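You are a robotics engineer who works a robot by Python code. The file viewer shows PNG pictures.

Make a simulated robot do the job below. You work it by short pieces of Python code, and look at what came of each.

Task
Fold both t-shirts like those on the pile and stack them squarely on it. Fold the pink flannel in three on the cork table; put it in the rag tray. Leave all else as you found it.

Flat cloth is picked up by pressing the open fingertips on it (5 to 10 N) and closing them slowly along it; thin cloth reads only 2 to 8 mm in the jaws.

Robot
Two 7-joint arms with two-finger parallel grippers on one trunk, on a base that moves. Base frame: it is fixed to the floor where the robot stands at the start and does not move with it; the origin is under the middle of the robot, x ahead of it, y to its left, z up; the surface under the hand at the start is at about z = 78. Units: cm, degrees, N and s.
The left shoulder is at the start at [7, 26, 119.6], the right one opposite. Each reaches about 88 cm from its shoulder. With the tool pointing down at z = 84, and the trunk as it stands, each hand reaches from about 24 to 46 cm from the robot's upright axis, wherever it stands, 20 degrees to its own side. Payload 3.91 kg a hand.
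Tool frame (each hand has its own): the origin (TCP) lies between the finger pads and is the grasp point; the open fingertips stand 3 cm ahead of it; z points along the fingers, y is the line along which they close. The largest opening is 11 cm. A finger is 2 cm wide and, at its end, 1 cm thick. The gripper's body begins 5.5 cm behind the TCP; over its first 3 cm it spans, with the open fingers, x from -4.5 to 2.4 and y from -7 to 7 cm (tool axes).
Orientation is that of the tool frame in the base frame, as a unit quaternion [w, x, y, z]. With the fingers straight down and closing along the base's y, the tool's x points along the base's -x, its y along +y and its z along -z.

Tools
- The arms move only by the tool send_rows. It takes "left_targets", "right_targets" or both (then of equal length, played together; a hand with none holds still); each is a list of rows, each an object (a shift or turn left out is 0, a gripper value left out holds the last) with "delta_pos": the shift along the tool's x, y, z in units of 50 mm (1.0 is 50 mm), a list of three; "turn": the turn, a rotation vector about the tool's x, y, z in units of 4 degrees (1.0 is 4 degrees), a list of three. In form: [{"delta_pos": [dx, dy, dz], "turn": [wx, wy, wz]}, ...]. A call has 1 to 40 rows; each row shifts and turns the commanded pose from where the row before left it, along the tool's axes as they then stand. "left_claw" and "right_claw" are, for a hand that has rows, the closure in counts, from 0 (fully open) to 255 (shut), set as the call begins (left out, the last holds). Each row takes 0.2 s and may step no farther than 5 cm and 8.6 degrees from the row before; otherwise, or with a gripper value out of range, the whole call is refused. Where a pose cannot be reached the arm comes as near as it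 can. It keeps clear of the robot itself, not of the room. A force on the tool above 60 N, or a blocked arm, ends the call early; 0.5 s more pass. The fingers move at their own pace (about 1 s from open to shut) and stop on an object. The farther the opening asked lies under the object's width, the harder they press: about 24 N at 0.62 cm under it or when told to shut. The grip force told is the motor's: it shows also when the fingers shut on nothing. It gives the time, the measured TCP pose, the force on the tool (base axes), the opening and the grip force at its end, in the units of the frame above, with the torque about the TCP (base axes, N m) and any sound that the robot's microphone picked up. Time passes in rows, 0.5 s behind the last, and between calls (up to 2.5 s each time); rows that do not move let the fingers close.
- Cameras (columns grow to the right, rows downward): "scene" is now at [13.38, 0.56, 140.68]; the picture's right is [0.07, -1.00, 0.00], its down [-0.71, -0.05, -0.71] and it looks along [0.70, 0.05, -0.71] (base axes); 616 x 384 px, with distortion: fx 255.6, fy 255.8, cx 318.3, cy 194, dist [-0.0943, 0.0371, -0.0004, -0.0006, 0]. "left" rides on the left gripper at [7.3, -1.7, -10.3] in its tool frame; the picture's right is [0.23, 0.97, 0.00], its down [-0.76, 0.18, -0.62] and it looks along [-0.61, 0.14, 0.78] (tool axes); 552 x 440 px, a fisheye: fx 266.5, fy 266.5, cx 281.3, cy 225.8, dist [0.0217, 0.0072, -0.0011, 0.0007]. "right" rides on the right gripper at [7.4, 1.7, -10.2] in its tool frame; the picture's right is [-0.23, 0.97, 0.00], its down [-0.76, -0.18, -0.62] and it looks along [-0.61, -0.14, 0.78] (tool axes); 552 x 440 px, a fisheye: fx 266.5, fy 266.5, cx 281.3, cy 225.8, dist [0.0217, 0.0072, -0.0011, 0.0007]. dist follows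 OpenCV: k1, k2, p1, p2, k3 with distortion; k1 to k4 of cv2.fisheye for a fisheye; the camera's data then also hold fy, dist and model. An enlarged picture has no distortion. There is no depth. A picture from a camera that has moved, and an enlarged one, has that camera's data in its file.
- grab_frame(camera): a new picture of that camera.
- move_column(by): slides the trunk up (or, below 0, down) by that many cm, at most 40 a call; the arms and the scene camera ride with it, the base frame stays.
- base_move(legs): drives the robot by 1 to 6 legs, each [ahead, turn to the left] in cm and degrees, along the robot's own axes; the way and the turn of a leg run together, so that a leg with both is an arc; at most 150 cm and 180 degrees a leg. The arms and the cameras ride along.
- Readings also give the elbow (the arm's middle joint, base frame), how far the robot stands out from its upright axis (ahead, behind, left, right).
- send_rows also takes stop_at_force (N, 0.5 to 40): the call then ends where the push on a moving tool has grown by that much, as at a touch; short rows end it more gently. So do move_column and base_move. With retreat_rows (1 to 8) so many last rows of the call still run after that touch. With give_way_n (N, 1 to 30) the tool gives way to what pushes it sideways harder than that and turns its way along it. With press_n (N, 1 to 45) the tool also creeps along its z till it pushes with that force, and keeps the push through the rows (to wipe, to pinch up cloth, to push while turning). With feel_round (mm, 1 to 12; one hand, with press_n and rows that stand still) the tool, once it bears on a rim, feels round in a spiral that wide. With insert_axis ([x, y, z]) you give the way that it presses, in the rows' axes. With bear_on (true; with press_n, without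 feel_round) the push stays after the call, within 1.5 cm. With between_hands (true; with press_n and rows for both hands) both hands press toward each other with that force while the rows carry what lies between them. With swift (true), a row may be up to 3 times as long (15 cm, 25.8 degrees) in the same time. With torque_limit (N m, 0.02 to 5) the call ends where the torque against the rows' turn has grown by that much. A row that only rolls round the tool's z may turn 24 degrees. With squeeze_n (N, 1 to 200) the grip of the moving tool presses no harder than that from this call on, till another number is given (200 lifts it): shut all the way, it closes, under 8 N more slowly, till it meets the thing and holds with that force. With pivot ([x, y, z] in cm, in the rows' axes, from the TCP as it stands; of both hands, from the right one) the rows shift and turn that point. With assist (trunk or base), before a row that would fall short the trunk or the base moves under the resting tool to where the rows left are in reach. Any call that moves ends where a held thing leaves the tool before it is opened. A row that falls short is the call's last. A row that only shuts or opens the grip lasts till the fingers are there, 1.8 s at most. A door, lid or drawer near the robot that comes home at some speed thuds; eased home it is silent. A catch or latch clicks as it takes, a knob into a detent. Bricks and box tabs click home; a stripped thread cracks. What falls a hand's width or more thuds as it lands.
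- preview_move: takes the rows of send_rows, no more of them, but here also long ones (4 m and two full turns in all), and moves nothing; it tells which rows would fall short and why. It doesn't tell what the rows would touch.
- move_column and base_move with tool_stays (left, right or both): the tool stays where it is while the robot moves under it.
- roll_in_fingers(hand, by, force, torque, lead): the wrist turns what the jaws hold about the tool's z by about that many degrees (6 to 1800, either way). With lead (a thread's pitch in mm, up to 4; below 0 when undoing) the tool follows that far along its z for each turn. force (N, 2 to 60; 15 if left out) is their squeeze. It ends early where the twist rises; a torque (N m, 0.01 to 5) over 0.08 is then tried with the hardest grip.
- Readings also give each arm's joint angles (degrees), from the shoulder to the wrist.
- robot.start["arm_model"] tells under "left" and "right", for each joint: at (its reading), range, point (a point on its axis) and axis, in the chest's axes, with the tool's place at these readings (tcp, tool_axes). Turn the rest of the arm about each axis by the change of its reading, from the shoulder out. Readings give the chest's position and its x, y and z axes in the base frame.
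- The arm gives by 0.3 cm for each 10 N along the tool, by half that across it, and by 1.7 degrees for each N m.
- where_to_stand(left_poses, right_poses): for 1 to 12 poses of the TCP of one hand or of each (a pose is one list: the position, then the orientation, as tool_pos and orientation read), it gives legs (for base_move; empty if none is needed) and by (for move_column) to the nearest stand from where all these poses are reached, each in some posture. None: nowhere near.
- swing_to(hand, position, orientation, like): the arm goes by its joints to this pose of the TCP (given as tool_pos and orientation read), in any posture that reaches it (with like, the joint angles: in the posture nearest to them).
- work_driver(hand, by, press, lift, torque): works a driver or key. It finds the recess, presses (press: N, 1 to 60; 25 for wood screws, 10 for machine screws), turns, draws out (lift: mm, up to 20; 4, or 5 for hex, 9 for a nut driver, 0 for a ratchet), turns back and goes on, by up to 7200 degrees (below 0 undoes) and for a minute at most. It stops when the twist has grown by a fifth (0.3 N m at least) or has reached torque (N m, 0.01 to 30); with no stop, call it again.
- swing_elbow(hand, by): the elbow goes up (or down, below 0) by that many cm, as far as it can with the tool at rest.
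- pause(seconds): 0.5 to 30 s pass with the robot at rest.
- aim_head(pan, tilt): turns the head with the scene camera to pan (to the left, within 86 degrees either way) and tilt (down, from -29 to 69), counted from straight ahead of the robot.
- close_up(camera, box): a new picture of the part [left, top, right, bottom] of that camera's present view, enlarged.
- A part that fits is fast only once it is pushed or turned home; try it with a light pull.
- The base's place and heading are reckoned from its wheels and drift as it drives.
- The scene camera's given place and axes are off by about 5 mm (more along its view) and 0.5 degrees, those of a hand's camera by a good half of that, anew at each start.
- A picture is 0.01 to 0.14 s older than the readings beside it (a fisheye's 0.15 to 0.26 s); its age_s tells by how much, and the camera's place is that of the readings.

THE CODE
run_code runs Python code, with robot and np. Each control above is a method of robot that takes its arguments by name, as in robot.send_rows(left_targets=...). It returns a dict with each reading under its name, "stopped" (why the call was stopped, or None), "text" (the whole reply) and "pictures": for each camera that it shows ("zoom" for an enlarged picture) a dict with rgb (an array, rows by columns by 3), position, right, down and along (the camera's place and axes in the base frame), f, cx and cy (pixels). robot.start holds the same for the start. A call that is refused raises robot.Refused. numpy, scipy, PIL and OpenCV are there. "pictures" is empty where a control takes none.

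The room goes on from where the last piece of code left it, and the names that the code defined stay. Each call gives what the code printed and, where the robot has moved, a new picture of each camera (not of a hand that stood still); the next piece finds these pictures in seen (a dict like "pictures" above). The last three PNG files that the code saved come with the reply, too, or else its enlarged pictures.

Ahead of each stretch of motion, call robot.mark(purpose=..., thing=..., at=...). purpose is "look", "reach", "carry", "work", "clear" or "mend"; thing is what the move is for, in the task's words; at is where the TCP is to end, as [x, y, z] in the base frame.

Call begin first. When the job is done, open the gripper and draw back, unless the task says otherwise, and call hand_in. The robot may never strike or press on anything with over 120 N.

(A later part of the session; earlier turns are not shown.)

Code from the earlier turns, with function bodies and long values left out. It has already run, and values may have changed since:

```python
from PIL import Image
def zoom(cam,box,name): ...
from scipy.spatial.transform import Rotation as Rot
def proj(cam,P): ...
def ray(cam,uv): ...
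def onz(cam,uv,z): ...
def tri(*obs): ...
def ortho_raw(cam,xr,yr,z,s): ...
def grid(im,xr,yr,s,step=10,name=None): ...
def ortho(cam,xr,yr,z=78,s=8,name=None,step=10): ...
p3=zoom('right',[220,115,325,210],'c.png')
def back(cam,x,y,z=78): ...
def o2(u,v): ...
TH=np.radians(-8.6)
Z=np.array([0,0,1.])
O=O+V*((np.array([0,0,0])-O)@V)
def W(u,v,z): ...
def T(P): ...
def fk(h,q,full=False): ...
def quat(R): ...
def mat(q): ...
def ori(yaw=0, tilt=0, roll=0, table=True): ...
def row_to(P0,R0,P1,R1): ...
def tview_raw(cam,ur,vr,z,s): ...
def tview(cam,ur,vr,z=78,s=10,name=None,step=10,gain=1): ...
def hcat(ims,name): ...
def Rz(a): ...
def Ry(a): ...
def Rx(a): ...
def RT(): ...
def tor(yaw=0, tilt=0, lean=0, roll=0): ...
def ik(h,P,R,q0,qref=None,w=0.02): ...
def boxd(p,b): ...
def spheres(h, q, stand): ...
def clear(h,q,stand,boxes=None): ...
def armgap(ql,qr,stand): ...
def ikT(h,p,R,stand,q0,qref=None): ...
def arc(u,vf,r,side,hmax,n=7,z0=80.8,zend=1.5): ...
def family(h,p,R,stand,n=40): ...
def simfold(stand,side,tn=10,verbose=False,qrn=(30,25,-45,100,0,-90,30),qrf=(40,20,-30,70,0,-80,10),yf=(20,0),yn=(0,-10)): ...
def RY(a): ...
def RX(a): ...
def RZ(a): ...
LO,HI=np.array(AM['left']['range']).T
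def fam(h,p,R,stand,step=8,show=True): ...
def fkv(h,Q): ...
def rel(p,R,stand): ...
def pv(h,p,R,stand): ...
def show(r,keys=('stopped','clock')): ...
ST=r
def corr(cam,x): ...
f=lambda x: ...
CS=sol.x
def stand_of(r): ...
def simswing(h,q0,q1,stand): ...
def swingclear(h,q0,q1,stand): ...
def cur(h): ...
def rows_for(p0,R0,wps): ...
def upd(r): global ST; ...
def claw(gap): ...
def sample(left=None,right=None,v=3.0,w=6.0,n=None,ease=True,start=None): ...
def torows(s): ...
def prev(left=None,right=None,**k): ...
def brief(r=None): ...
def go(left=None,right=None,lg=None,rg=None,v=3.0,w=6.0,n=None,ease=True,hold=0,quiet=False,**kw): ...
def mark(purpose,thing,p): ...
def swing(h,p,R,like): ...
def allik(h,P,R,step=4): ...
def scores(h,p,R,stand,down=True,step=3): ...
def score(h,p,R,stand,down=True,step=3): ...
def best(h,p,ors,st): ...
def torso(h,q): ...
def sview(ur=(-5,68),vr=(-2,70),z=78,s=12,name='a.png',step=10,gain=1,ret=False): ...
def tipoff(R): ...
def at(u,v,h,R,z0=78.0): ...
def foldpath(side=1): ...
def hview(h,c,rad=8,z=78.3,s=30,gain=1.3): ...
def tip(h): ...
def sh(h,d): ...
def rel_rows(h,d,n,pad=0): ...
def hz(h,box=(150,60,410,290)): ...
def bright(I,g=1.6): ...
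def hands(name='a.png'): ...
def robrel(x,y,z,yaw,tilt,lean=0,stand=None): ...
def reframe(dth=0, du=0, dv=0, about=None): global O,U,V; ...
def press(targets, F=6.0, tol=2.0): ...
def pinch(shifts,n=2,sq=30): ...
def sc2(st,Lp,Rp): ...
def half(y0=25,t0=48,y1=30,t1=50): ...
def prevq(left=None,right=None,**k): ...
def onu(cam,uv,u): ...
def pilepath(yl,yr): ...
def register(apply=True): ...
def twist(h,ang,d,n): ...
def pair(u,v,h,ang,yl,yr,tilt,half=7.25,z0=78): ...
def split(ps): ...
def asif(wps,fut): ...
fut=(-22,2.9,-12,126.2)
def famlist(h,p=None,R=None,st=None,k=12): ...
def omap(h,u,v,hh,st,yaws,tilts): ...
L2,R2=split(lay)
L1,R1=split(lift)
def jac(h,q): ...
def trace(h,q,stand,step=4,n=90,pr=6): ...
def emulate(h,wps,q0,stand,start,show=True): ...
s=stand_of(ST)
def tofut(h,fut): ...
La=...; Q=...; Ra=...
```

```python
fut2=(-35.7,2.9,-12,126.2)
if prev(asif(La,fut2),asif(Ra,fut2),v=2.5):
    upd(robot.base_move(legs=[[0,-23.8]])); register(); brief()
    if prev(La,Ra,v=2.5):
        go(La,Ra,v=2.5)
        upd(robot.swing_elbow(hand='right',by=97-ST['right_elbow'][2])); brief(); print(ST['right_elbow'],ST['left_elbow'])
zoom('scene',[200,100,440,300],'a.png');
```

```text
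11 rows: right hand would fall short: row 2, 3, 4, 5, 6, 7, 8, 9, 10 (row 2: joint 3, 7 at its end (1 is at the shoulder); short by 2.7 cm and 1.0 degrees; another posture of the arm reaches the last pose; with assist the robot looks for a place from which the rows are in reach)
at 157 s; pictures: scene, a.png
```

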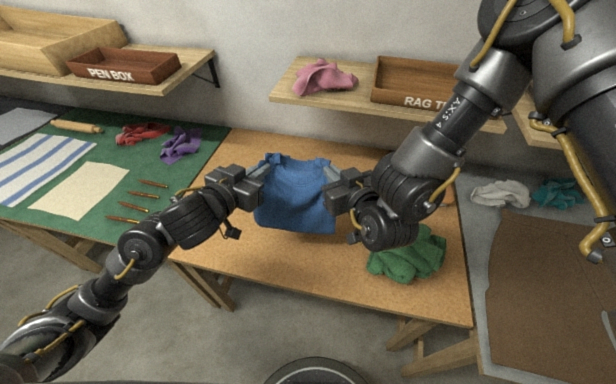

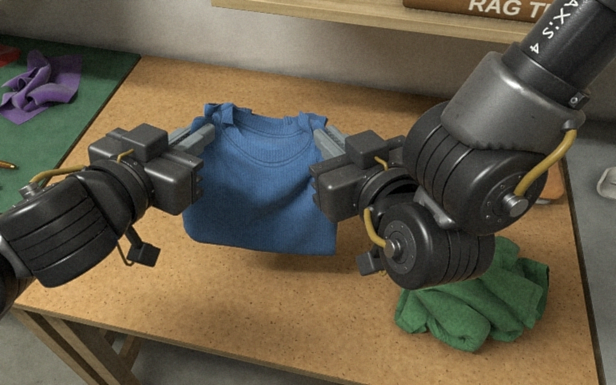

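```python
def emu2(h,wps,q0,stand,start):
    s_=sample(**{h:wps},v=1.5,w=3,start={h:start})[h][1]; q=np.array(q0,float); Q=[]; err=0
    for p,R in s_:
        M=Rz(stand[2]).T; P=M@(p-[stand[0],stand[1],stand[3]]); Rr=M@R
        for _ in range(3):
            pp,r,J=jac(h,q); e=np.r_[P-pp,20*Rot.from_matrix(Rr@r.T).as_rotvec()]; free=np.ones(7)
            for k in range(3):
                Jf=J*free; dq=np.degrees(Jf.T@np.linalg.solve(Jf@Jf.T+np.eye(6),e)); bad=((q+dq<LO)|(q+dq>HI))&(free>0)
                if not bad.any(): break
                free[bad]=0
            q=np.clip(q+dq*min(1,6/(np.abs(dq).max()+1e-9)),LO,HI)
        pp,r=fk(h,q); err=max(err,np.linalg.norm(np.r_[P-pp,20*Rot.from_matrix(Rr@r.T).as_rotvec()])); Q.append(q.copy())
    return np.array(Q),err
res=[]
for u,v,hh,ang in ((22,-6,26,-12),(26,-9,26,-10),(24,-4,25,-14)):
  for yr in (20,30,42):
    for t in (60,68,78):
        way=[pair(u,v,hh,ang,-24,yr,t),pair(31.5,-18.2,25,-3,-29,17,72)]
        Q,err=emu2('right',split(way)[1],ST['right_joint angles'],fut2,tofut('right',fut2))
        res.append((round(err,2),round(Q[:,6].max()),(u,v,hh,ang,yr,t),Q[-1].round(0)))
res.sort(key=lambda x:(x[0]>0.3,x[1]))
for x in res[:8]: print(x)
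```

```text
(np.float64(0.11), 157, (24, -4, 25, -14, 20, 68), array([  97.,   33., -133.,  102.,   17.,  -38.,  103.]))
(np.float64(0.16), 159, (22, -6, 26, -12, 20, 68), array([ 103.,   28., -144.,  101.,   23.,  -39.,  109.]))
(np.float64(0.06), 165, (26, -9, 26, -10, 20, 60), array([ 104.,   27., -147.,  101.,   24.,  -40.,  111.]))
(np.float64(0.2), 166, (24, -4, 25, -14, 30, 60), array([ 104.,   27., -147.,  101.,   24.,  -40.,  111.]))
(np.float64(1.27), 155, (24, -4, 25, -14, 20, 60), array([  82.,   40., -106.,  102.,    5.,  -37.,   90.]))
(np.float64(6.06), 163, (22, -6, 26, -12, 30, 78), array([ 104.,   26., -147.,  101.,   25.,  -40.,  111.]))
(np.float64(3.04), 163, (22, -6, 26, -12, 42, 68), array([ 104.,   27., -147.,  101.,   24.,  -40.,  111.]))
(np.float64(3.48), 163, (26, -9, 26, -10, 42, 68), array([ 103.,   27., -146.,  101.,   24.,  -40.,  110.]))
at 157 s; pictures: none, as the robot has not moved
```

```python
La,Ra=split([pair(24,-4,25,-14,-24,20,68),pair(31.5,-18.2,25,-3,-29,17,72)])
if prev(asif(La,fut2),asif(Ra,fut2),v=2):
    upd(robot.base_move(legs=[[0,-23.8]])); register(); brief()
    if prev(La,Ra,v=2):
        go(La,Ra,v=2)
        upd(robot.swing_elbow(hand='right',by=97-ST['right_elbow'][2])); brief(); print(ST['right_elbow'],ST['left_elbow'])
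zoom('scene',[200,100,440,300],'a.png');
```

```text
13 rows: every row is in reach
register [-0.27  0.01 -0.26] n 41 inliers [25, 12, 2]
t 161.3 stopped: None stand [-35.6   2.9 -11.7 126.2]
  left [ 18.32   5.04 106.55] F [-1.0, -0.4, -0.7] gap 0.5 gf 24.5 q [22, 31, -33, 135, -19, -61, 53] shelf 16.7
  right [ 14.11 -11.15 106.7 ] F [-0.2, -0.3, -0.4] gap 0.54 gf 24.0 q [115, -2, -147, 131, -14, -84, 164] shelf 22.0
13 rows: every row is in reach
t 165.5 stopped: None stand [-35.6   2.9 -11.7 126.2]
  left [ 29.72  -9.45 104.72] F [-0.7, -0.4, -0.6] gap 0.5 gf 24.0 q [43, 13, -55, 100, 7, -58, 39] shelf 6.1
  right [ 28.55 -25.98 104.69] F [-0.1, -0.1, -0.3] gap 0.53 gf 24.1 q [92, 37, -123, 102, 13, -38, 97] shelf 6.6
t 168.3 stopped: None stand [-35.6   2.9 -11.7 126.2]
  left [ 29.71  -9.5  104.73] F [-1.1, -0.7, -0.8] gap 0.5 gf 23.7 q [43, 13, -55, 100, 7, -58, 39] shelf 6.2
  right [ 28.57 -26.01 104.68] F [0.0, 0.0, 0.0] gap 0.54 gf 24.0 q [33, 18, -19, 101, -34, -44, 45] shelf 6.7
[14.7, -41.9, 97.4] [42.8, 21.3, 100.1]
at 169 s; pictures: scene, right, left, a.png
```

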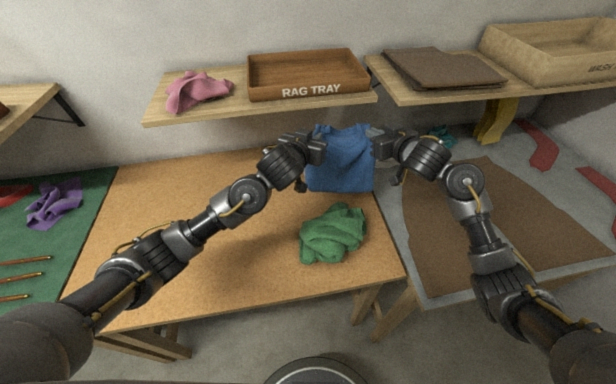

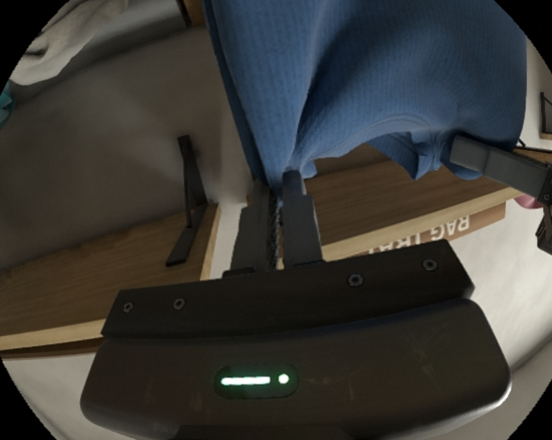

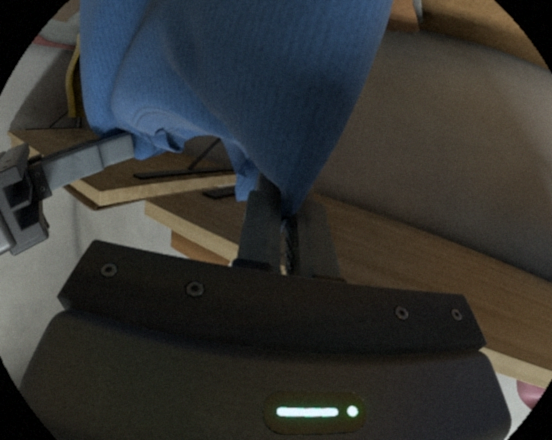

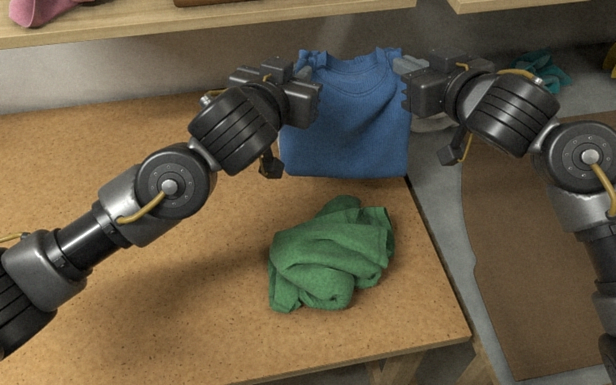

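```python
s=stand_of(ST); fut=(s[0]+13.7*np.cos(np.radians(s[2])),s[1]+13.7*np.sin(np.radians(s[2])),s[2],s[3]); print(fut)
lay=[pair(35.3,-18.2,23.4,0,-31,14,74),pair(40,-18.2,19.7,0,-32,12,70),pair(47,-18.2,13.8,0,-32,12,61),pair(53.3,-18.2,8,0,-32,12,53),pair(56.0,-18.2,4.6,0,-32,12,48)]
L2,R2=split(lay)
for h,w in (('left',L2),('right',R2)):
    Q=emulate(h,[cur(h)],ST[h+'_joint angles'],fut,tofut(h,fut),show=False); print(h,Q[-1].round(0))
    Q=emulate(h,w,Q[-1],fut,cur(h)); print('min shelf',min(clear(h,q,fut) for q in Q))
print(prevq(asif([cur('left')]+L2,fut),asif([cur('right')]+R2,fut),v=3))
```

```text
(np.float64(-22.22605781452573), np.float64(0.11208804454761134), np.float64(-11.687627270549067), np.float64(126.22))
left [ 39.   8. -78. 123.  84. -66. -23.]
[ 31. -10. 104.] [ 40.  11. -80. 121.  77. -66. -12.] shelf 5.5 torso 4.8
[ 36. -10. 101.] [ 44.  20. -77. 112.  38. -63.  29.] shelf 3.4 torso 6.6
[ 40. -10.  98.] [ 43.  20. -66. 102.  10. -57.  48.] shelf 4.9 torso 6.6
[ 45. -10.  94.] [ 44.  17. -59.  89.  -6. -51.  55.] shelf 4.2 torso 6.1
[ 50. -10.  90.] [ 47.  12. -56.  73. -15. -44.  57.] shelf 4.1 torso 5.3
[ 55. -10.  85.] [ 54.   4. -54.  45. -20. -32.  54.] shelf 3.9 torso 3.9
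min shelf 3.421621885492483
right [ 19.  24. -17. 129. -40. -55.  58.]
[ 30. -26. 104.] [ 19.  23. -17. 127. -38. -54.  54.] shelf 5.8 torso 7.6
[ 35. -26. 102.] [ 20.  17. -17. 115. -29. -49.  39.] shelf 3.2 torso 6.5
[ 39. -26.  98.] [ 24.  13. -19. 103. -25. -48.  34.] shelf 4.7 torso 5.8
[ 45. -26.  94.] [ 32.  10. -22.  84. -25. -45.  31.] shelf 3.9 torso 5.1
[ 50. -26.  90.] [ 40.   6. -24.  66. -24. -41.  27.] shelf 5.4 torso 4.4
[ 54. -26.  85.] [ 53.  -1. -25.  32. -21. -29.  21.] shelf 5.2 torso 3.4
min shelf 3.207066056887455
every row is in reach
at 169 s; pictures: scene
```

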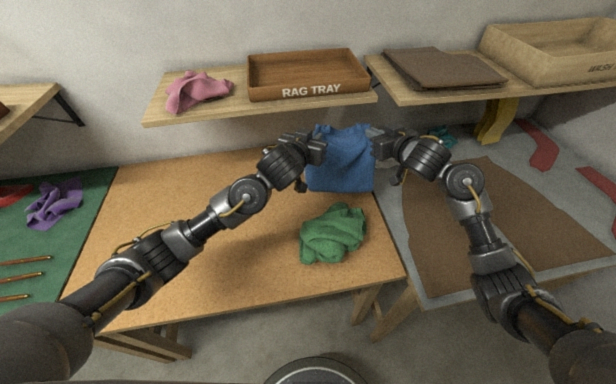

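```python
r=upd(robot.base_move(legs=[[13.7,0]],tool_stays='both')); register(); brief()
s=stand_of(ST)
for h,w in (('left',L2),('right',R2)):
    Q=emulate(h,w,ST[h+'_joint angles'],s,cur(h),show=False); print(h,'min shelf',min(clear(h,q,s) for q in Q),Q[-1].round(0))
if not r['stopped'] and prev(L2,R2,v=2):
    go(L2[:2],R2[:2],v=1.8)
sview((20,68),(-38,2),z=81.5,s=16); zoom('scene',[250,90,430,260],'b.png');
```

```text
register [-0.05 -0.25  0.01] n 30 inliers [9, 10, 9]
t 172.6 stopped: None stand [-22.1   0.1 -11.9 126.2]
  left [ 29.75  -9.71 104.71] F [-1.0, -0.6, -0.6] gap 0.5 gf 24.1 q [38, 8, -77, 123, 84, -66, -24] shelf 6.1
  right [ 28.6  -26.24 104.72] F [0.0, 0.0, -0.4] gap 0.54 gf 23.5 q [19, 24, -18, 129, -40, -55, 58] shelf 6.6
left min shelf 3.4227514260284533 [ 53.   4. -54.  46. -20. -33.  54.]
right min shelf 3.212881882137535 [ 53.  -1. -26.  32. -21. -29.  21.]
18 rows: every row is in reach
t 174.6 stopped: None stand [-22.2   0.1 -11.9 126.3]
  left [37.83 -9.6  99.46] F [-0.9, -0.6, -0.5] gap 0.5 gf 23.4 q [38, 19, -65, 108, 23, -59, 33] shelf 4.0
  right [ 37.47 -25.93  99.5 ] F [-0.3, -0.1, -0.1] gap 0.53 gf 24.0 q [22, 14, -19, 108, -24, -48, 35] shelf 4.1
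at 175 s; pictures: scene, right, left, a.png, b.png
```

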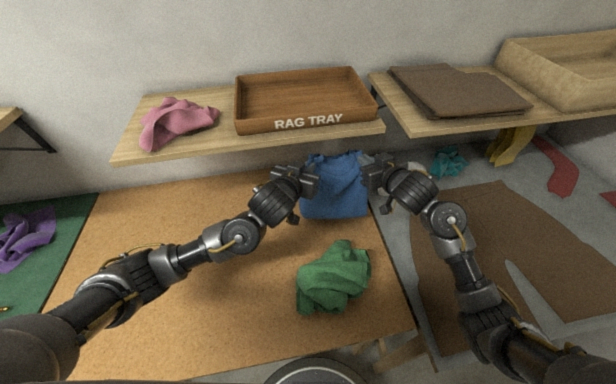

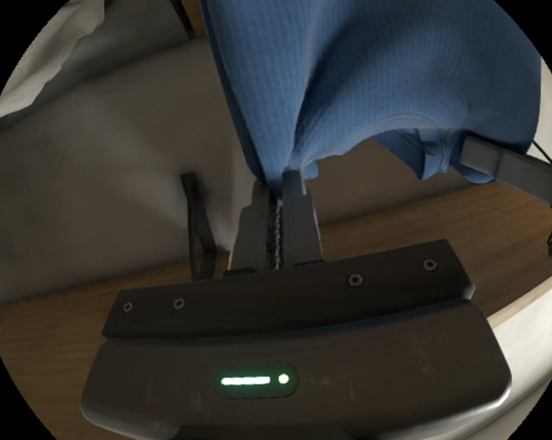

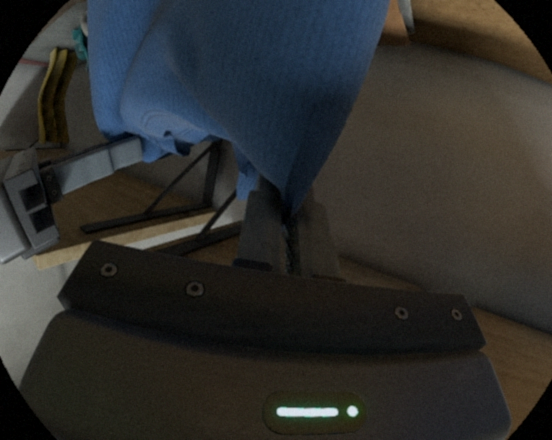

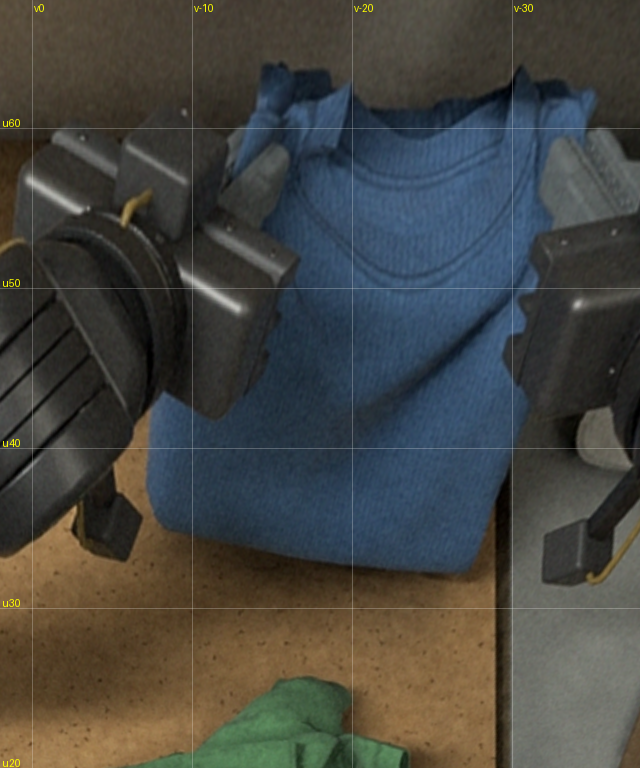

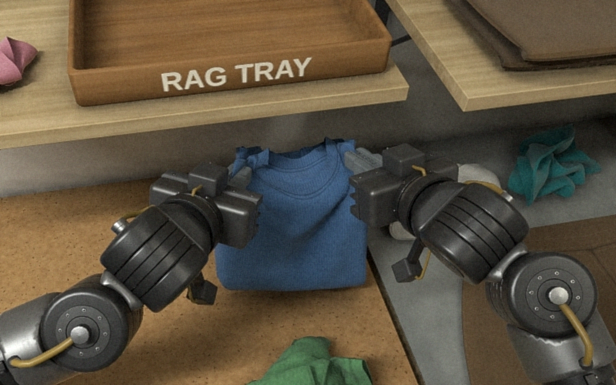

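```python
lay=[pair(47,-18.2,13.8,0,-32,12,61),pair(53.0,-18.2,8.3,0,-32,12,53),pair(55.3,-18.2,5.6,0,-32,12,48)]
L2,R2=split(lay); go(L2,R2,v=1.6)
sview((25,68),(-38,2),z=82.5,s=16); zoom('scene',[260,120,410,240],'b.png'); hands('c.png')
```

```text
t 179.1 stopped: None stand [-22.2   0.1 -11.9 126.3]
  left [53.84 -9.98 86.28] F [-1.3, 0.0, 0.4] gap 0.5 gf 24.5 q [50, 4, -46, 52, -20, -38, 47] shelf 4.5
  right [ 53.65 -25.93  86.18] F [-0.8, 0.1, -0.1] gap 0.54 gf 23.6 q [50, 1, -25, 40, -22, -34, 23] shelf 5.3
at 179 s; pictures: scene, right, left, a.png, b.png, c.png
```

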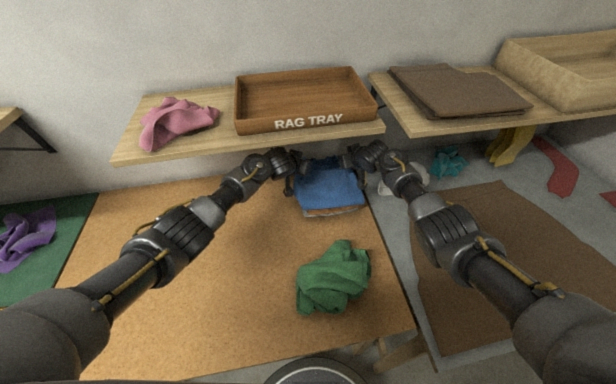

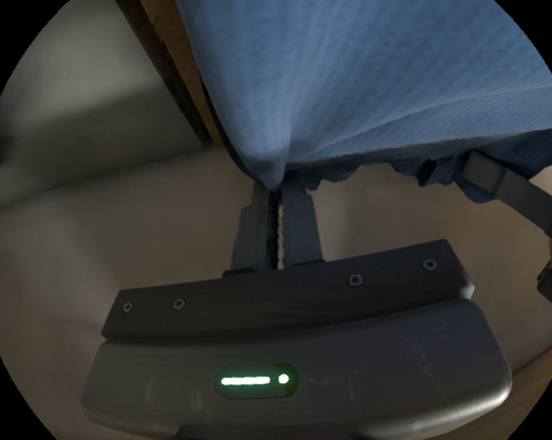

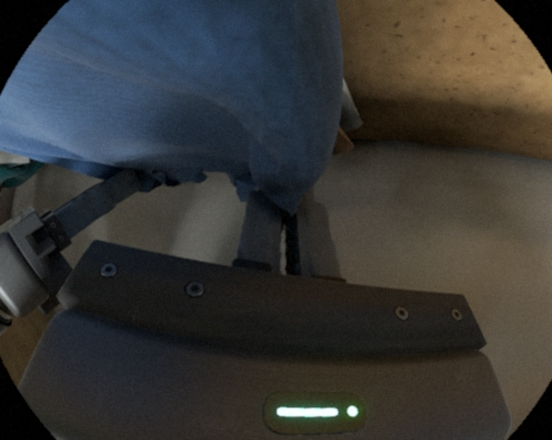

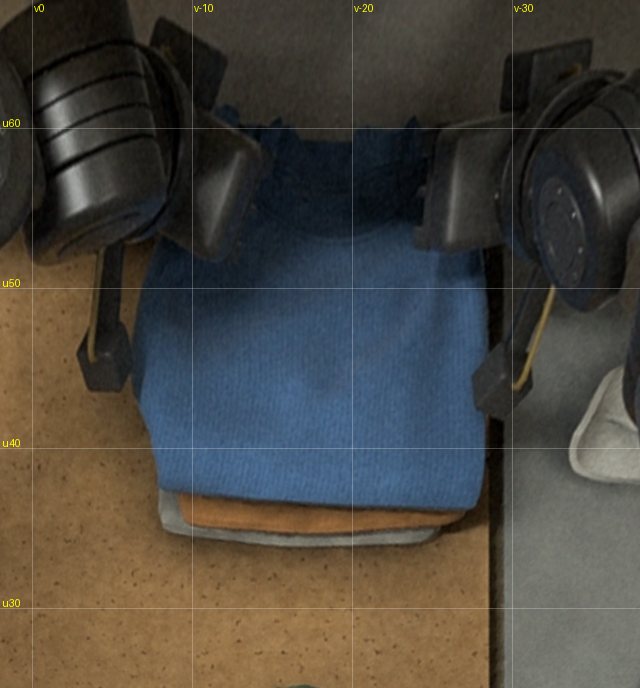

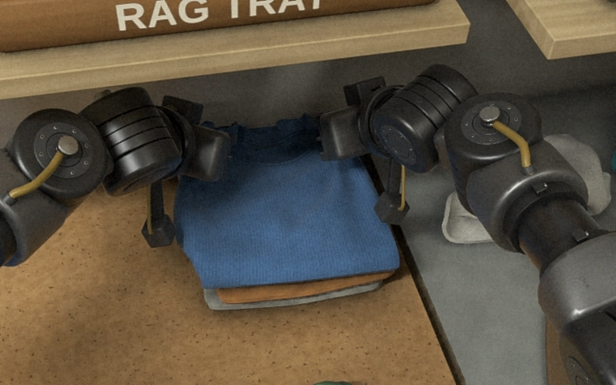

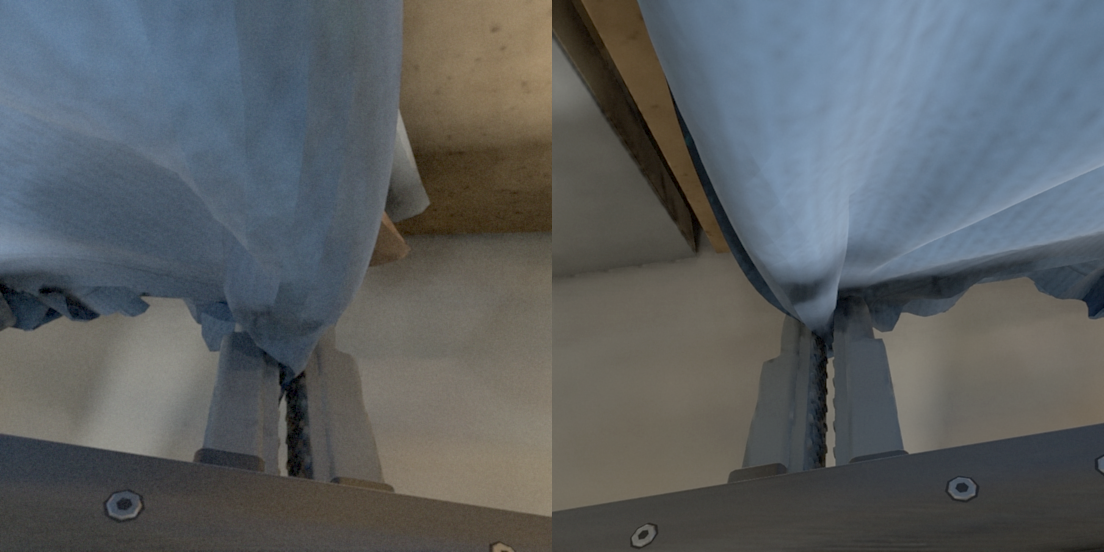

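```python
L2,R2=split([pair(55.8,-18.2,4.3,0,-32,12,47)]); go(L2,R2,v=1,quiet=True)
mark('clear','blue t-shirt on the pile',(30,-18,92))
L2,R2=split([pair(56.0,-18.2,4.3,0,-32,12,47,half=8.6),pair(56.0,-18.2,4.8,0,-32,12,47,half=10.5),pair(53,-18.2,8.5,0,-32,12,52,half=12),pair(40,-18.2,11,0,-28,10,55,half=14)])
s=stand_of(ST)
for h,w in (('left',L2),('right',R2)):
    Q=emulate(h,w,ST[h+'_joint angles'],s,cur(h),show=False); print(h,'min shelf',min(clear(h,q,s) for q in Q),Q[-1].round(0))
if prev(L2,R2,v=2):
    go(L2[:2],R2[:2],v=1.0,lg=3,rg=3,ease=False,quiet=True); go(L2[2:],R2[2:],v=3)
sview((25,68),(-38,2),z=82.5,s=16,gain=1.3); zoom('scene',[260,120,410,240],'b.png'); hands('c.png')
```

```text
left min shelf 4.107607354164209 [ 31.  22. -52. 105.  -6. -63.  51.]
right min shelf 3.973297869556353 [ 25.  17. -14.  95. -39. -49.  41.]
13 rows: every row is in reach
t 183.8 stopped: None stand [-22.2   0.1 -11.9 126.2]
  left [38.33 -2.99 90.93] F [-0.7, -0.2, -0.2] gap 3.01 gf 0.1 q [32, 24, -54, 106, -7, -65, 53] shelf 9.0
  right [ 38.07 -32.81  91.  ] F [0.2, -0.1, -0.2] gap 3.02 gf 0.1 q [25, 18, -14, 95, -40, -50, 42] shelf 8.0
at 184 s; pictures: scene, right, left, a.png, b.png, c.png
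```

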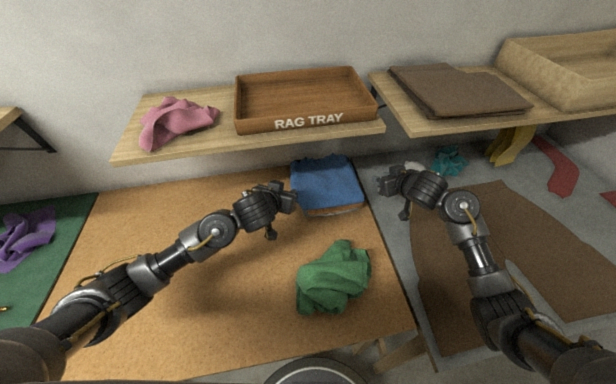

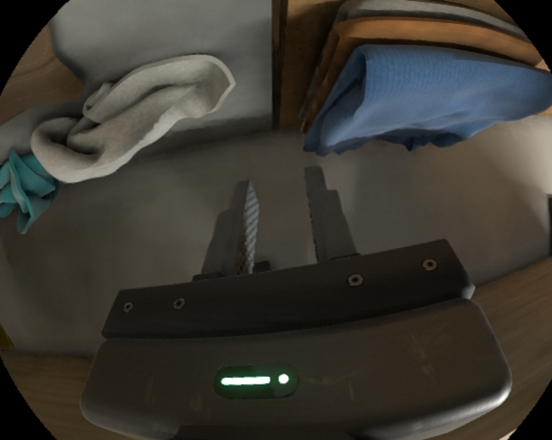

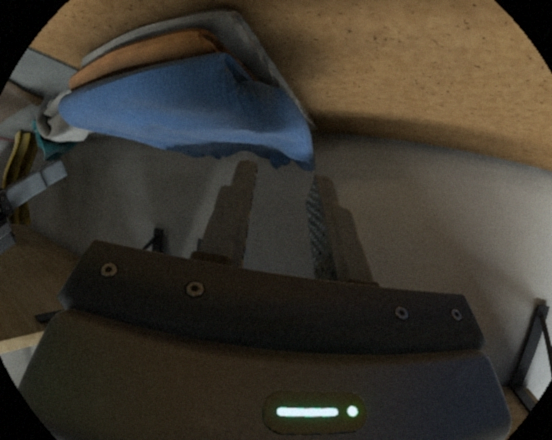

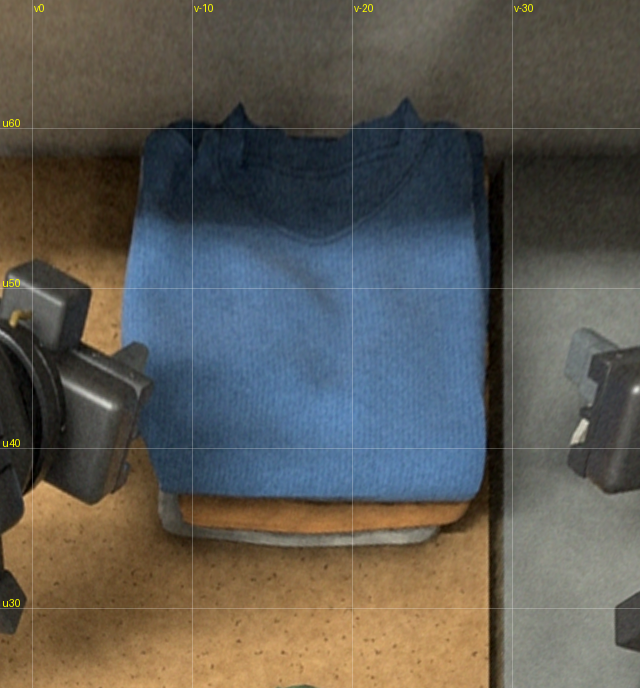

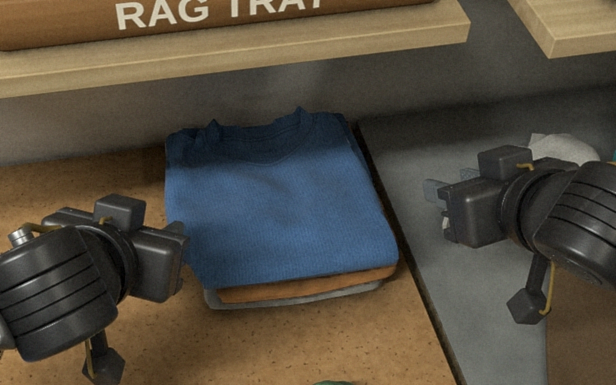

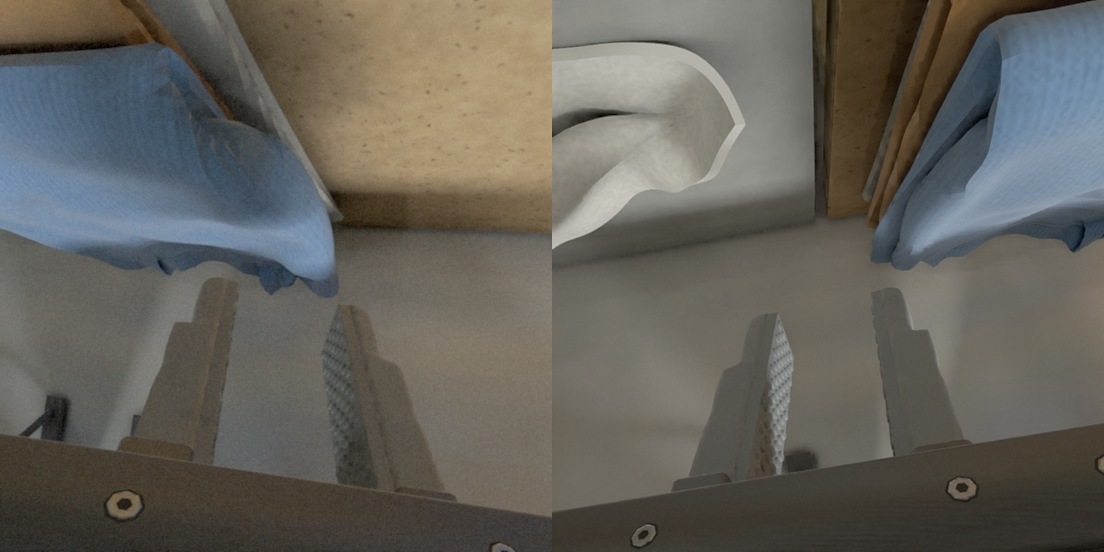

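```python
s=stand_of(ST)
z1=corr(robot.close_up(camera='scene',box=[260,120,410,240])['pictures']['zoom'],CS)
for y,t in ((-85,50),(-80,40),(-88,35)):
    Rp_=tor(y,t)
    Lw=[at(44,0,7,tor(-55,52)),at(48,-3.2,3.3,Rp_),at(48,-7.6,3.5,Rp_)]
    Q,err=emu2('left',Lw,ST['left_joint angles'],s,cur('left')); print(y,t,err.round(2),Q[-1].round(0),min(clear('left',q,s) for q in Q).round(1),prevq(Lw,v=2)[:100])
```

```text
-85 50 0.0 [ 64.   8. -67.  24. -54.  20.  21.] -1.1 every row is in reach
-80 40 0.0 [ 63.   9. -60.  34. -57.  -0.  29.] -1.8 every row is in reach
-88 35 0.03 [ 72.  -1. -94.  15. -53.  29.  35.] -5.0 every row is in reach
at 184 s; pictures: scene, 358_zoom.png
```

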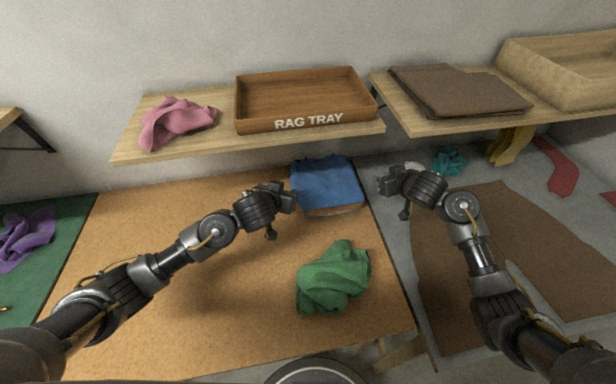

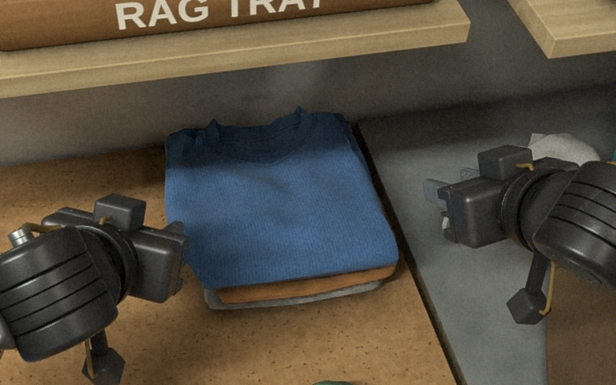

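```python
Rp_=tor(-12,61)
def fing(u,v,h,R,side,gap): # put the outer face of one finger at (u,v)
    p,R=at(u,v,h,R); return (p-R[:,1]*side*(gap/2+1.0),R)
Lw=[fing(45,-2.5,7,tor(-18,58),-1,11),fing(49.5,-3.6,3.0,Rp_,-1,11),fing(49.8,-8.2,3.1,Rp_,-1,11)]
Q,err=emu2('left',Lw,ST['left_joint angles'],s,cur('left')); print(err.round(2),Q[-1].round(0),min(clear('left',q,s) for q in Q).round(1))
p,R=Lw[-1]; print('camera',p+R@[7.3,-1.7,-10.3],'body corner',p+R@[2.4,-7,-5.5])
mark('work','blue t-shirt, square its left side',tuple(p))
if prev(Lw,v=2):
    go(Lw[:2],v=2,lg=11,quiet=True); go(Lw[2:],v=1.0)
sview((25,68),(-38,2),z=82.5,s=16,gain=1.3); bright(hz('left',(20,0,300,260))).save('b.png')
```

```text
0.0 [ 37.  15. -63.  73.  22. -47.  46.] 8.8
camera [36.34 -0.43 81.86] body corner [41.67 -6.98 83.82]
12 rows: every row is in reach
t 187.8 stopped: None stand [-22.2   0.1 -11.8 126.2]
  left [49.01 -1.33 83.21] F [-1.1, 1.4, 1.2] gap 10.94 gf 0.0 q [37, 15, -63, 73, 22, -47, 46] shelf 13.7
  right [ 38.07 -32.75  91.07] F [-0.1, -0.2, 0.1] gap 3.02 gf 0.1 q [25, 18, -14, 95, -40, -50, 42] shelf 8.0
at 188 s; pictures: scene, left, a.png, b.png
```

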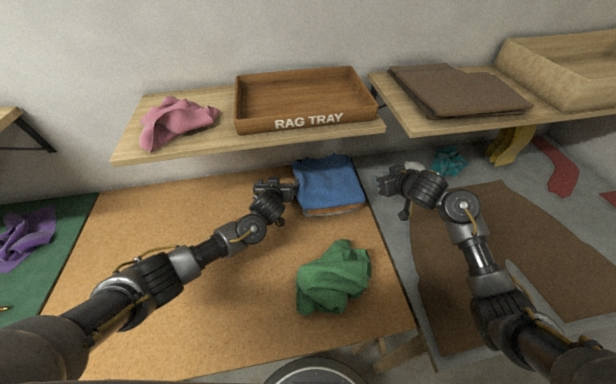

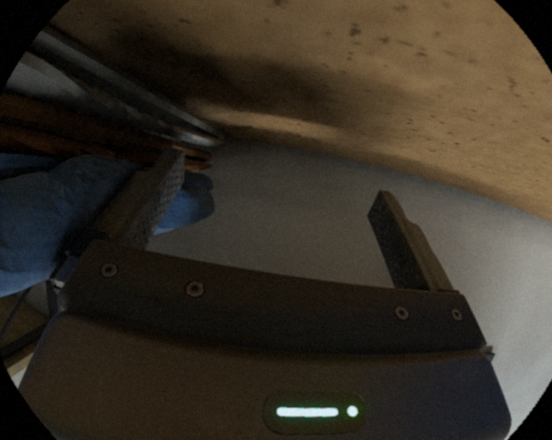

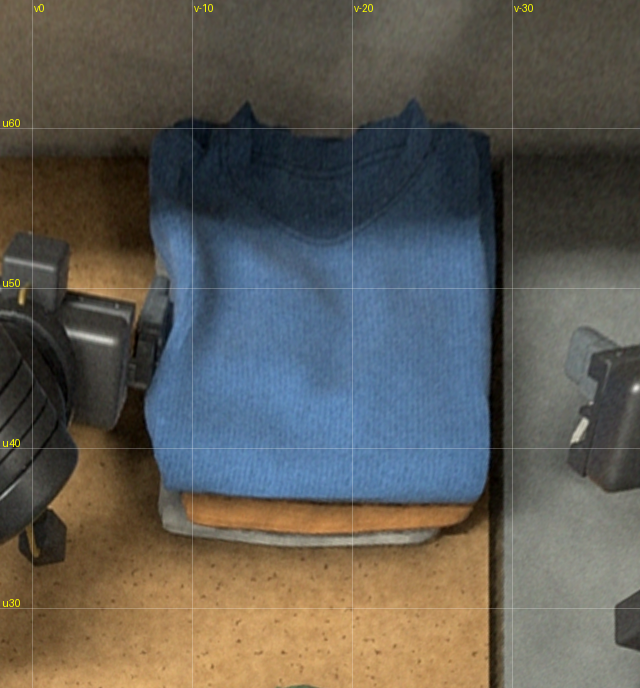

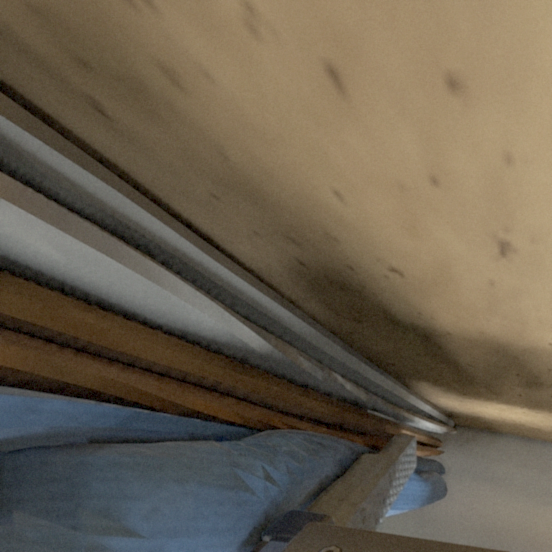

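```python
mark('reach','green t-shirt',(20,-12,88))
p,R=cur('left')
Lw=[(p+[-1,3.5,1],R),at(36,6,10,tor(-25,52)),at(30,0,16,tor(-45,35))]
Rw=[cur('right'),at(34,-31,13,tor(15,48)),at(29,-26,17,tor(30,35))]
for h,w in (('left',Lw),('right',Rw)):
    Q,err=emu2(h,w,ST[h+'_joint angles'],s,cur(h)); print(err.round(2),Q[-1].round(0),min(clear(h,q,s) for q in Q).round(1))
prev(Lw,Rw,v=3)
```

```text
0.09 [ 66.  30. -70. 123. -83. -41. 137.] 5.0
0.0 [ 56.  34. -49. 113. -84. -32. 106.] 4.1
12 rows: every row is in reach
at 188 s; pictures: scene
```

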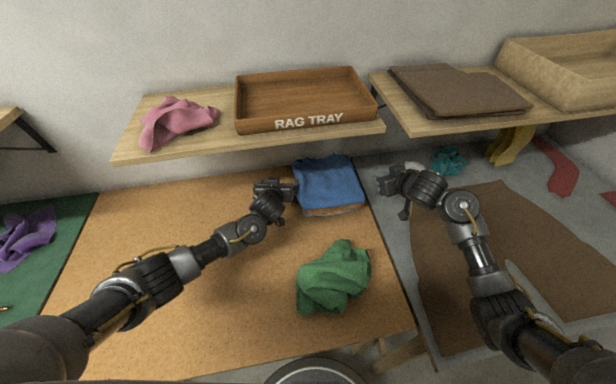

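```python
go(Lw[:2],v=3,lg=5)
sview((25,68),(-38,2),z=82.5,s=14,gain=1.3)
g1=corr(zoom('scene',[285,232,385,322],'b.png'),CS); bright(Image.open('b.png'),1.3).resize((1232,int(Image.open('b.png').height*2)),Image.LANCZOS).save('b.png')
```

```text
t 189.8 stopped: None stand [-22.2   0.1 -11.9 126.2]
  left [34.39  6.75 90.51] F [-0.8, -0.2, -0.1] gap 4.98 gf 0.0 q [24, 36, -46, 119, -18, -66, 65] shelf 11.4
  right [ 38.09 -32.78  91.04] F [0.0, -0.4, 0.4] gap 3.02 gf 0.1 q [25, 18, -14, 95, -40, -50, 42] shelf 8.0
at 190 s; pictures: scene, left, a.png, b.png
```

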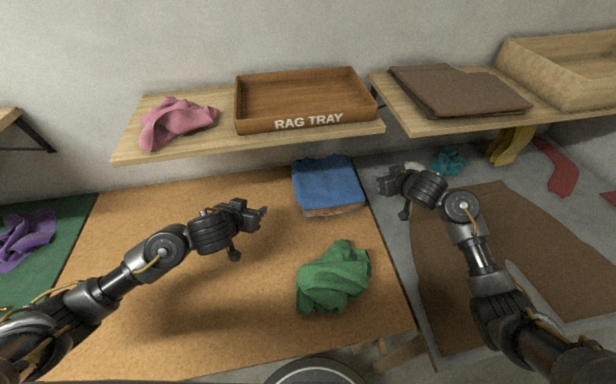

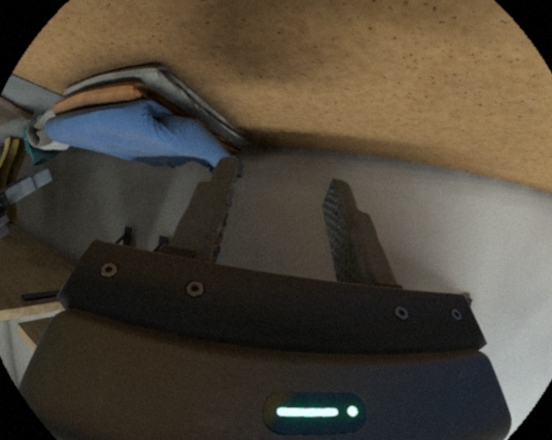

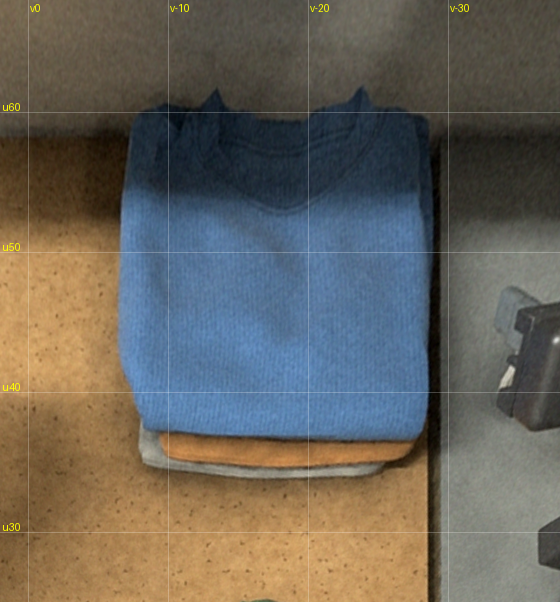

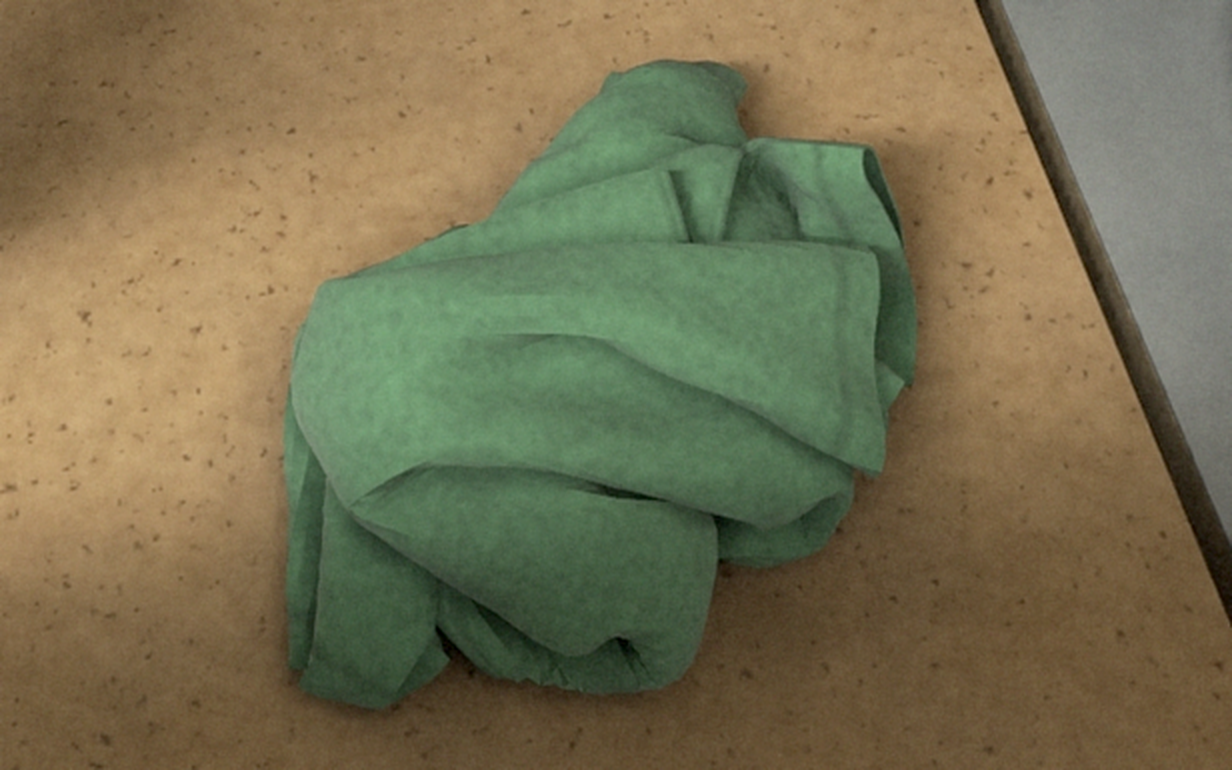

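```python
U0=np.array([np.cos(TH),np.sin(TH),0]); V0=np.array([-np.sin(TH),np.cos(TH),0]); O0=np.array([34.12,-5.16,0])+0.4*U0
def oldcam(c,O_=O0,U_=U0,V_=V0):
    M=RT()@np.stack([U_,V_,Z],1).T; c=dict(c); c['position']=O+M@(c['position']-O_)
    for k in ('right','down','along'): c[k]=M@c[k]
    return c
p3n=oldcam(p3)
for n,o in dict(corner=[(g1,(440,236)),(p3n,(107,225))],foldend=[(g1,(436,127)),(p3n,(92,365))],c2=[(g1,(433,74)),(p3n,(90,435))],c3=[(g1,(334,85)),(p3n,(222,432))],top=[(g1,(300,171)),(p3n,(275,332))],sl=[(g1,(150,343)),(p3n,(492,133))]).items():
    P,e=tri(*o); print(n,T(P),e)
bright(Image.fromarray(p3['rgb']).rotate(180).resize((1104,1104),Image.LANCZOS),1.4).save('a.png')
g2=corr(zoom('scene',[335,238,380,298],'b.png'),CS); bright(Image.open('b.png'),1.4).save('b.png')
```

```text
corner [  8.73 -18.76  87.37] [0.05, 0.05]
foldend [ 14.67 -20.4   88.13] [0.09, 0.09]
c2 [ 17.14 -20.73  89.95] [0.08, 0.08]
c3 [ 18.2  -15.07  88.68] [0.09, 0.09]
top [ 14.07 -12.16  87.25] [0.25, 0.25]
sl [ 7.96 -2.13 81.95] [0.24, 0.24]
at 190 s; pictures: a.png, b.png
```

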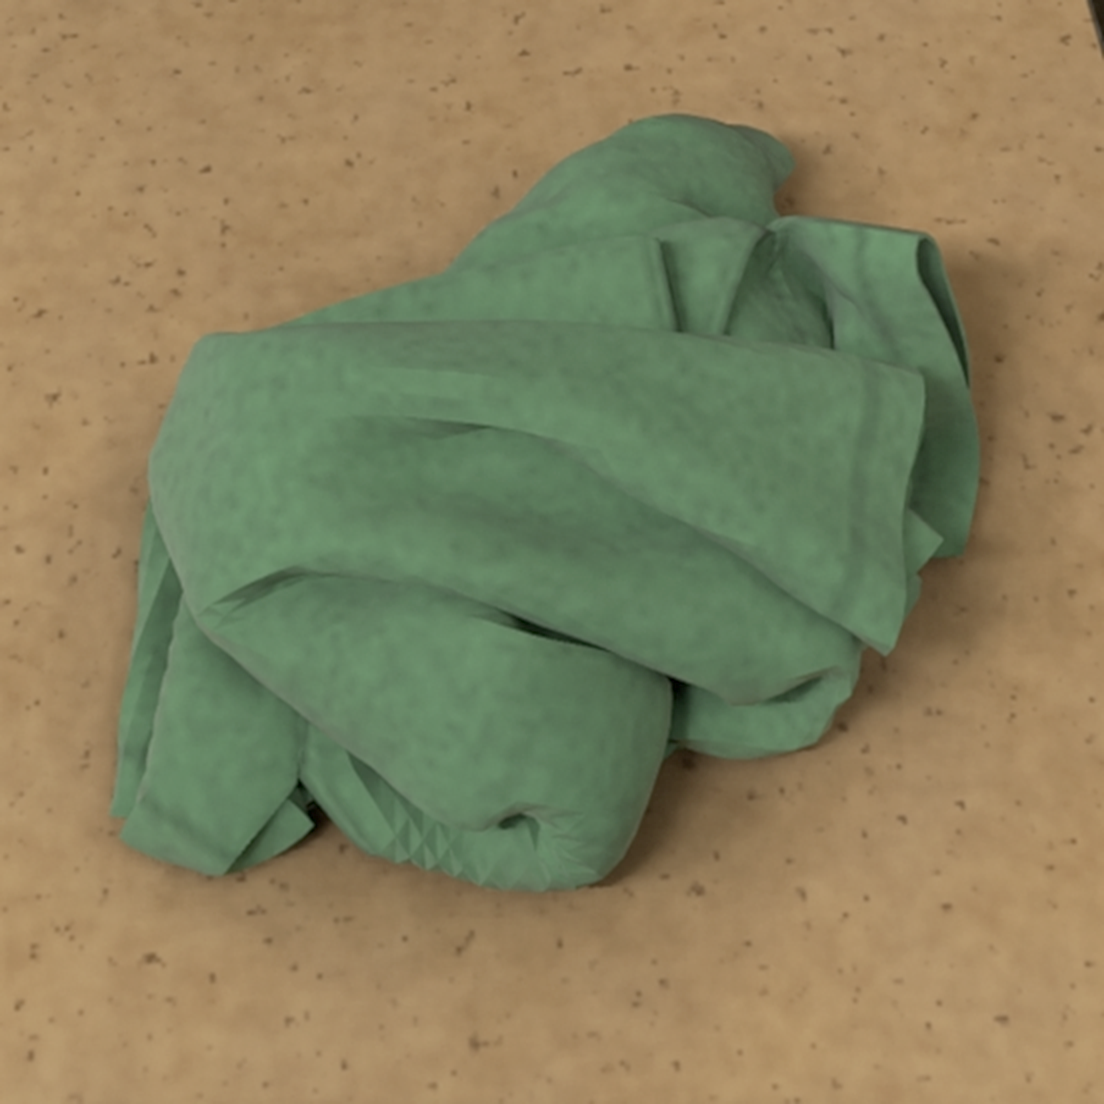

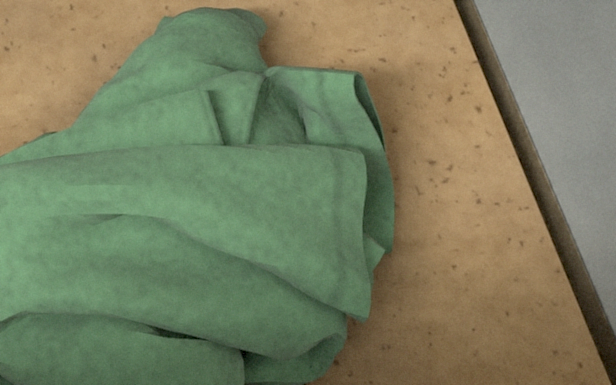

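```python
s=stand_of(ST)
for tgt in [at(14,-28,11,tor(55,45)),at(14,-28,11,tor(40,40)),at(14,-28,11,tor(70,50))]:
    Rw=[at(26,-33,13,tor(30,50)),tgt]
    Q,err=emu2('right',Rw,ST['right_joint angles'],s,cur('right')); print(err.round(2),Q[-1].round(0),min(clear('right',q,s) for q in Q).round(1),prevq(right=Rw)[:120])
```

```text
0.0 [ 13.  40.  -8. 127. -84. -17.  62.] 8.1 every row is in reach
0.0 [ 17.  41. -18. 135. -84. -31.  85.] 8.1 every row is in reach
0.0 [ 17.  41. -11. 117. -84.  -2.  44.] 8.2 every row is in reach
at 190 s; pictures: scene
```

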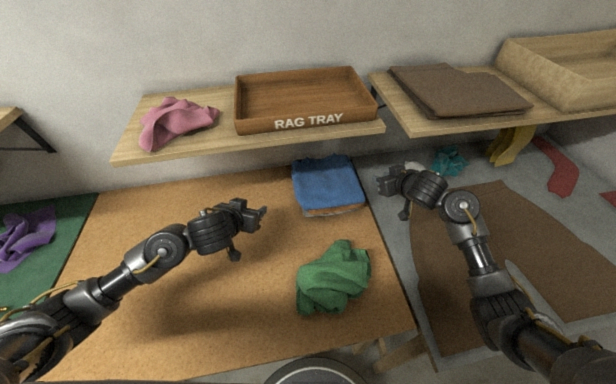

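```python
upd(robot.base_move(legs=[[-12,0]])); register(); s=stand_of(ST)
Rw=[at(14,-28,10,tor(55,48))]
Q,err=emu2('right',Rw,ST['right_joint angles'],s,cur('right')); print(err.round(2),Q[-1].round(0))
if prev(right=Rw): go(right=Rw,rg=4)
g3=zoom('right',[190,10,420,200],'a.png'); bright(Image.fromarray(g3['rgb']).rotate(180).resize((1104,1104),Image.LANCZOS),1.4).save('a.png')
g4=corr(zoom('scene',[280,205,380,290],'b.png'),CS); bright(Image.open('b.png'),1.4).save('b.png')
```

```text
register [-0.06  0.18 -0.07] n 51 inliers [26, 11, 13]
0.0 [ 27.  33. -13.  99. -82. -15.  45.]
9 rows: every row is in reach
t 194.0 stopped: None stand [-33.9   2.6 -11.9 126.3]
  left [22.6   9.16 90.49] F [-0.9, 0.0, -0.5] gap 4.98 gf 0.1 q [24, 36, -46, 119, -18, -66, 65] shelf 17.9
  right [ 12.89 -29.39  90.64] F [-0.2, -0.4, -0.3] gap 4.03 gf 0.0 q [30, 40, -26, 101, -70, -10, 48] shelf 19.7
at 194 s; pictures: scene, right, left, a.png, b.png
```

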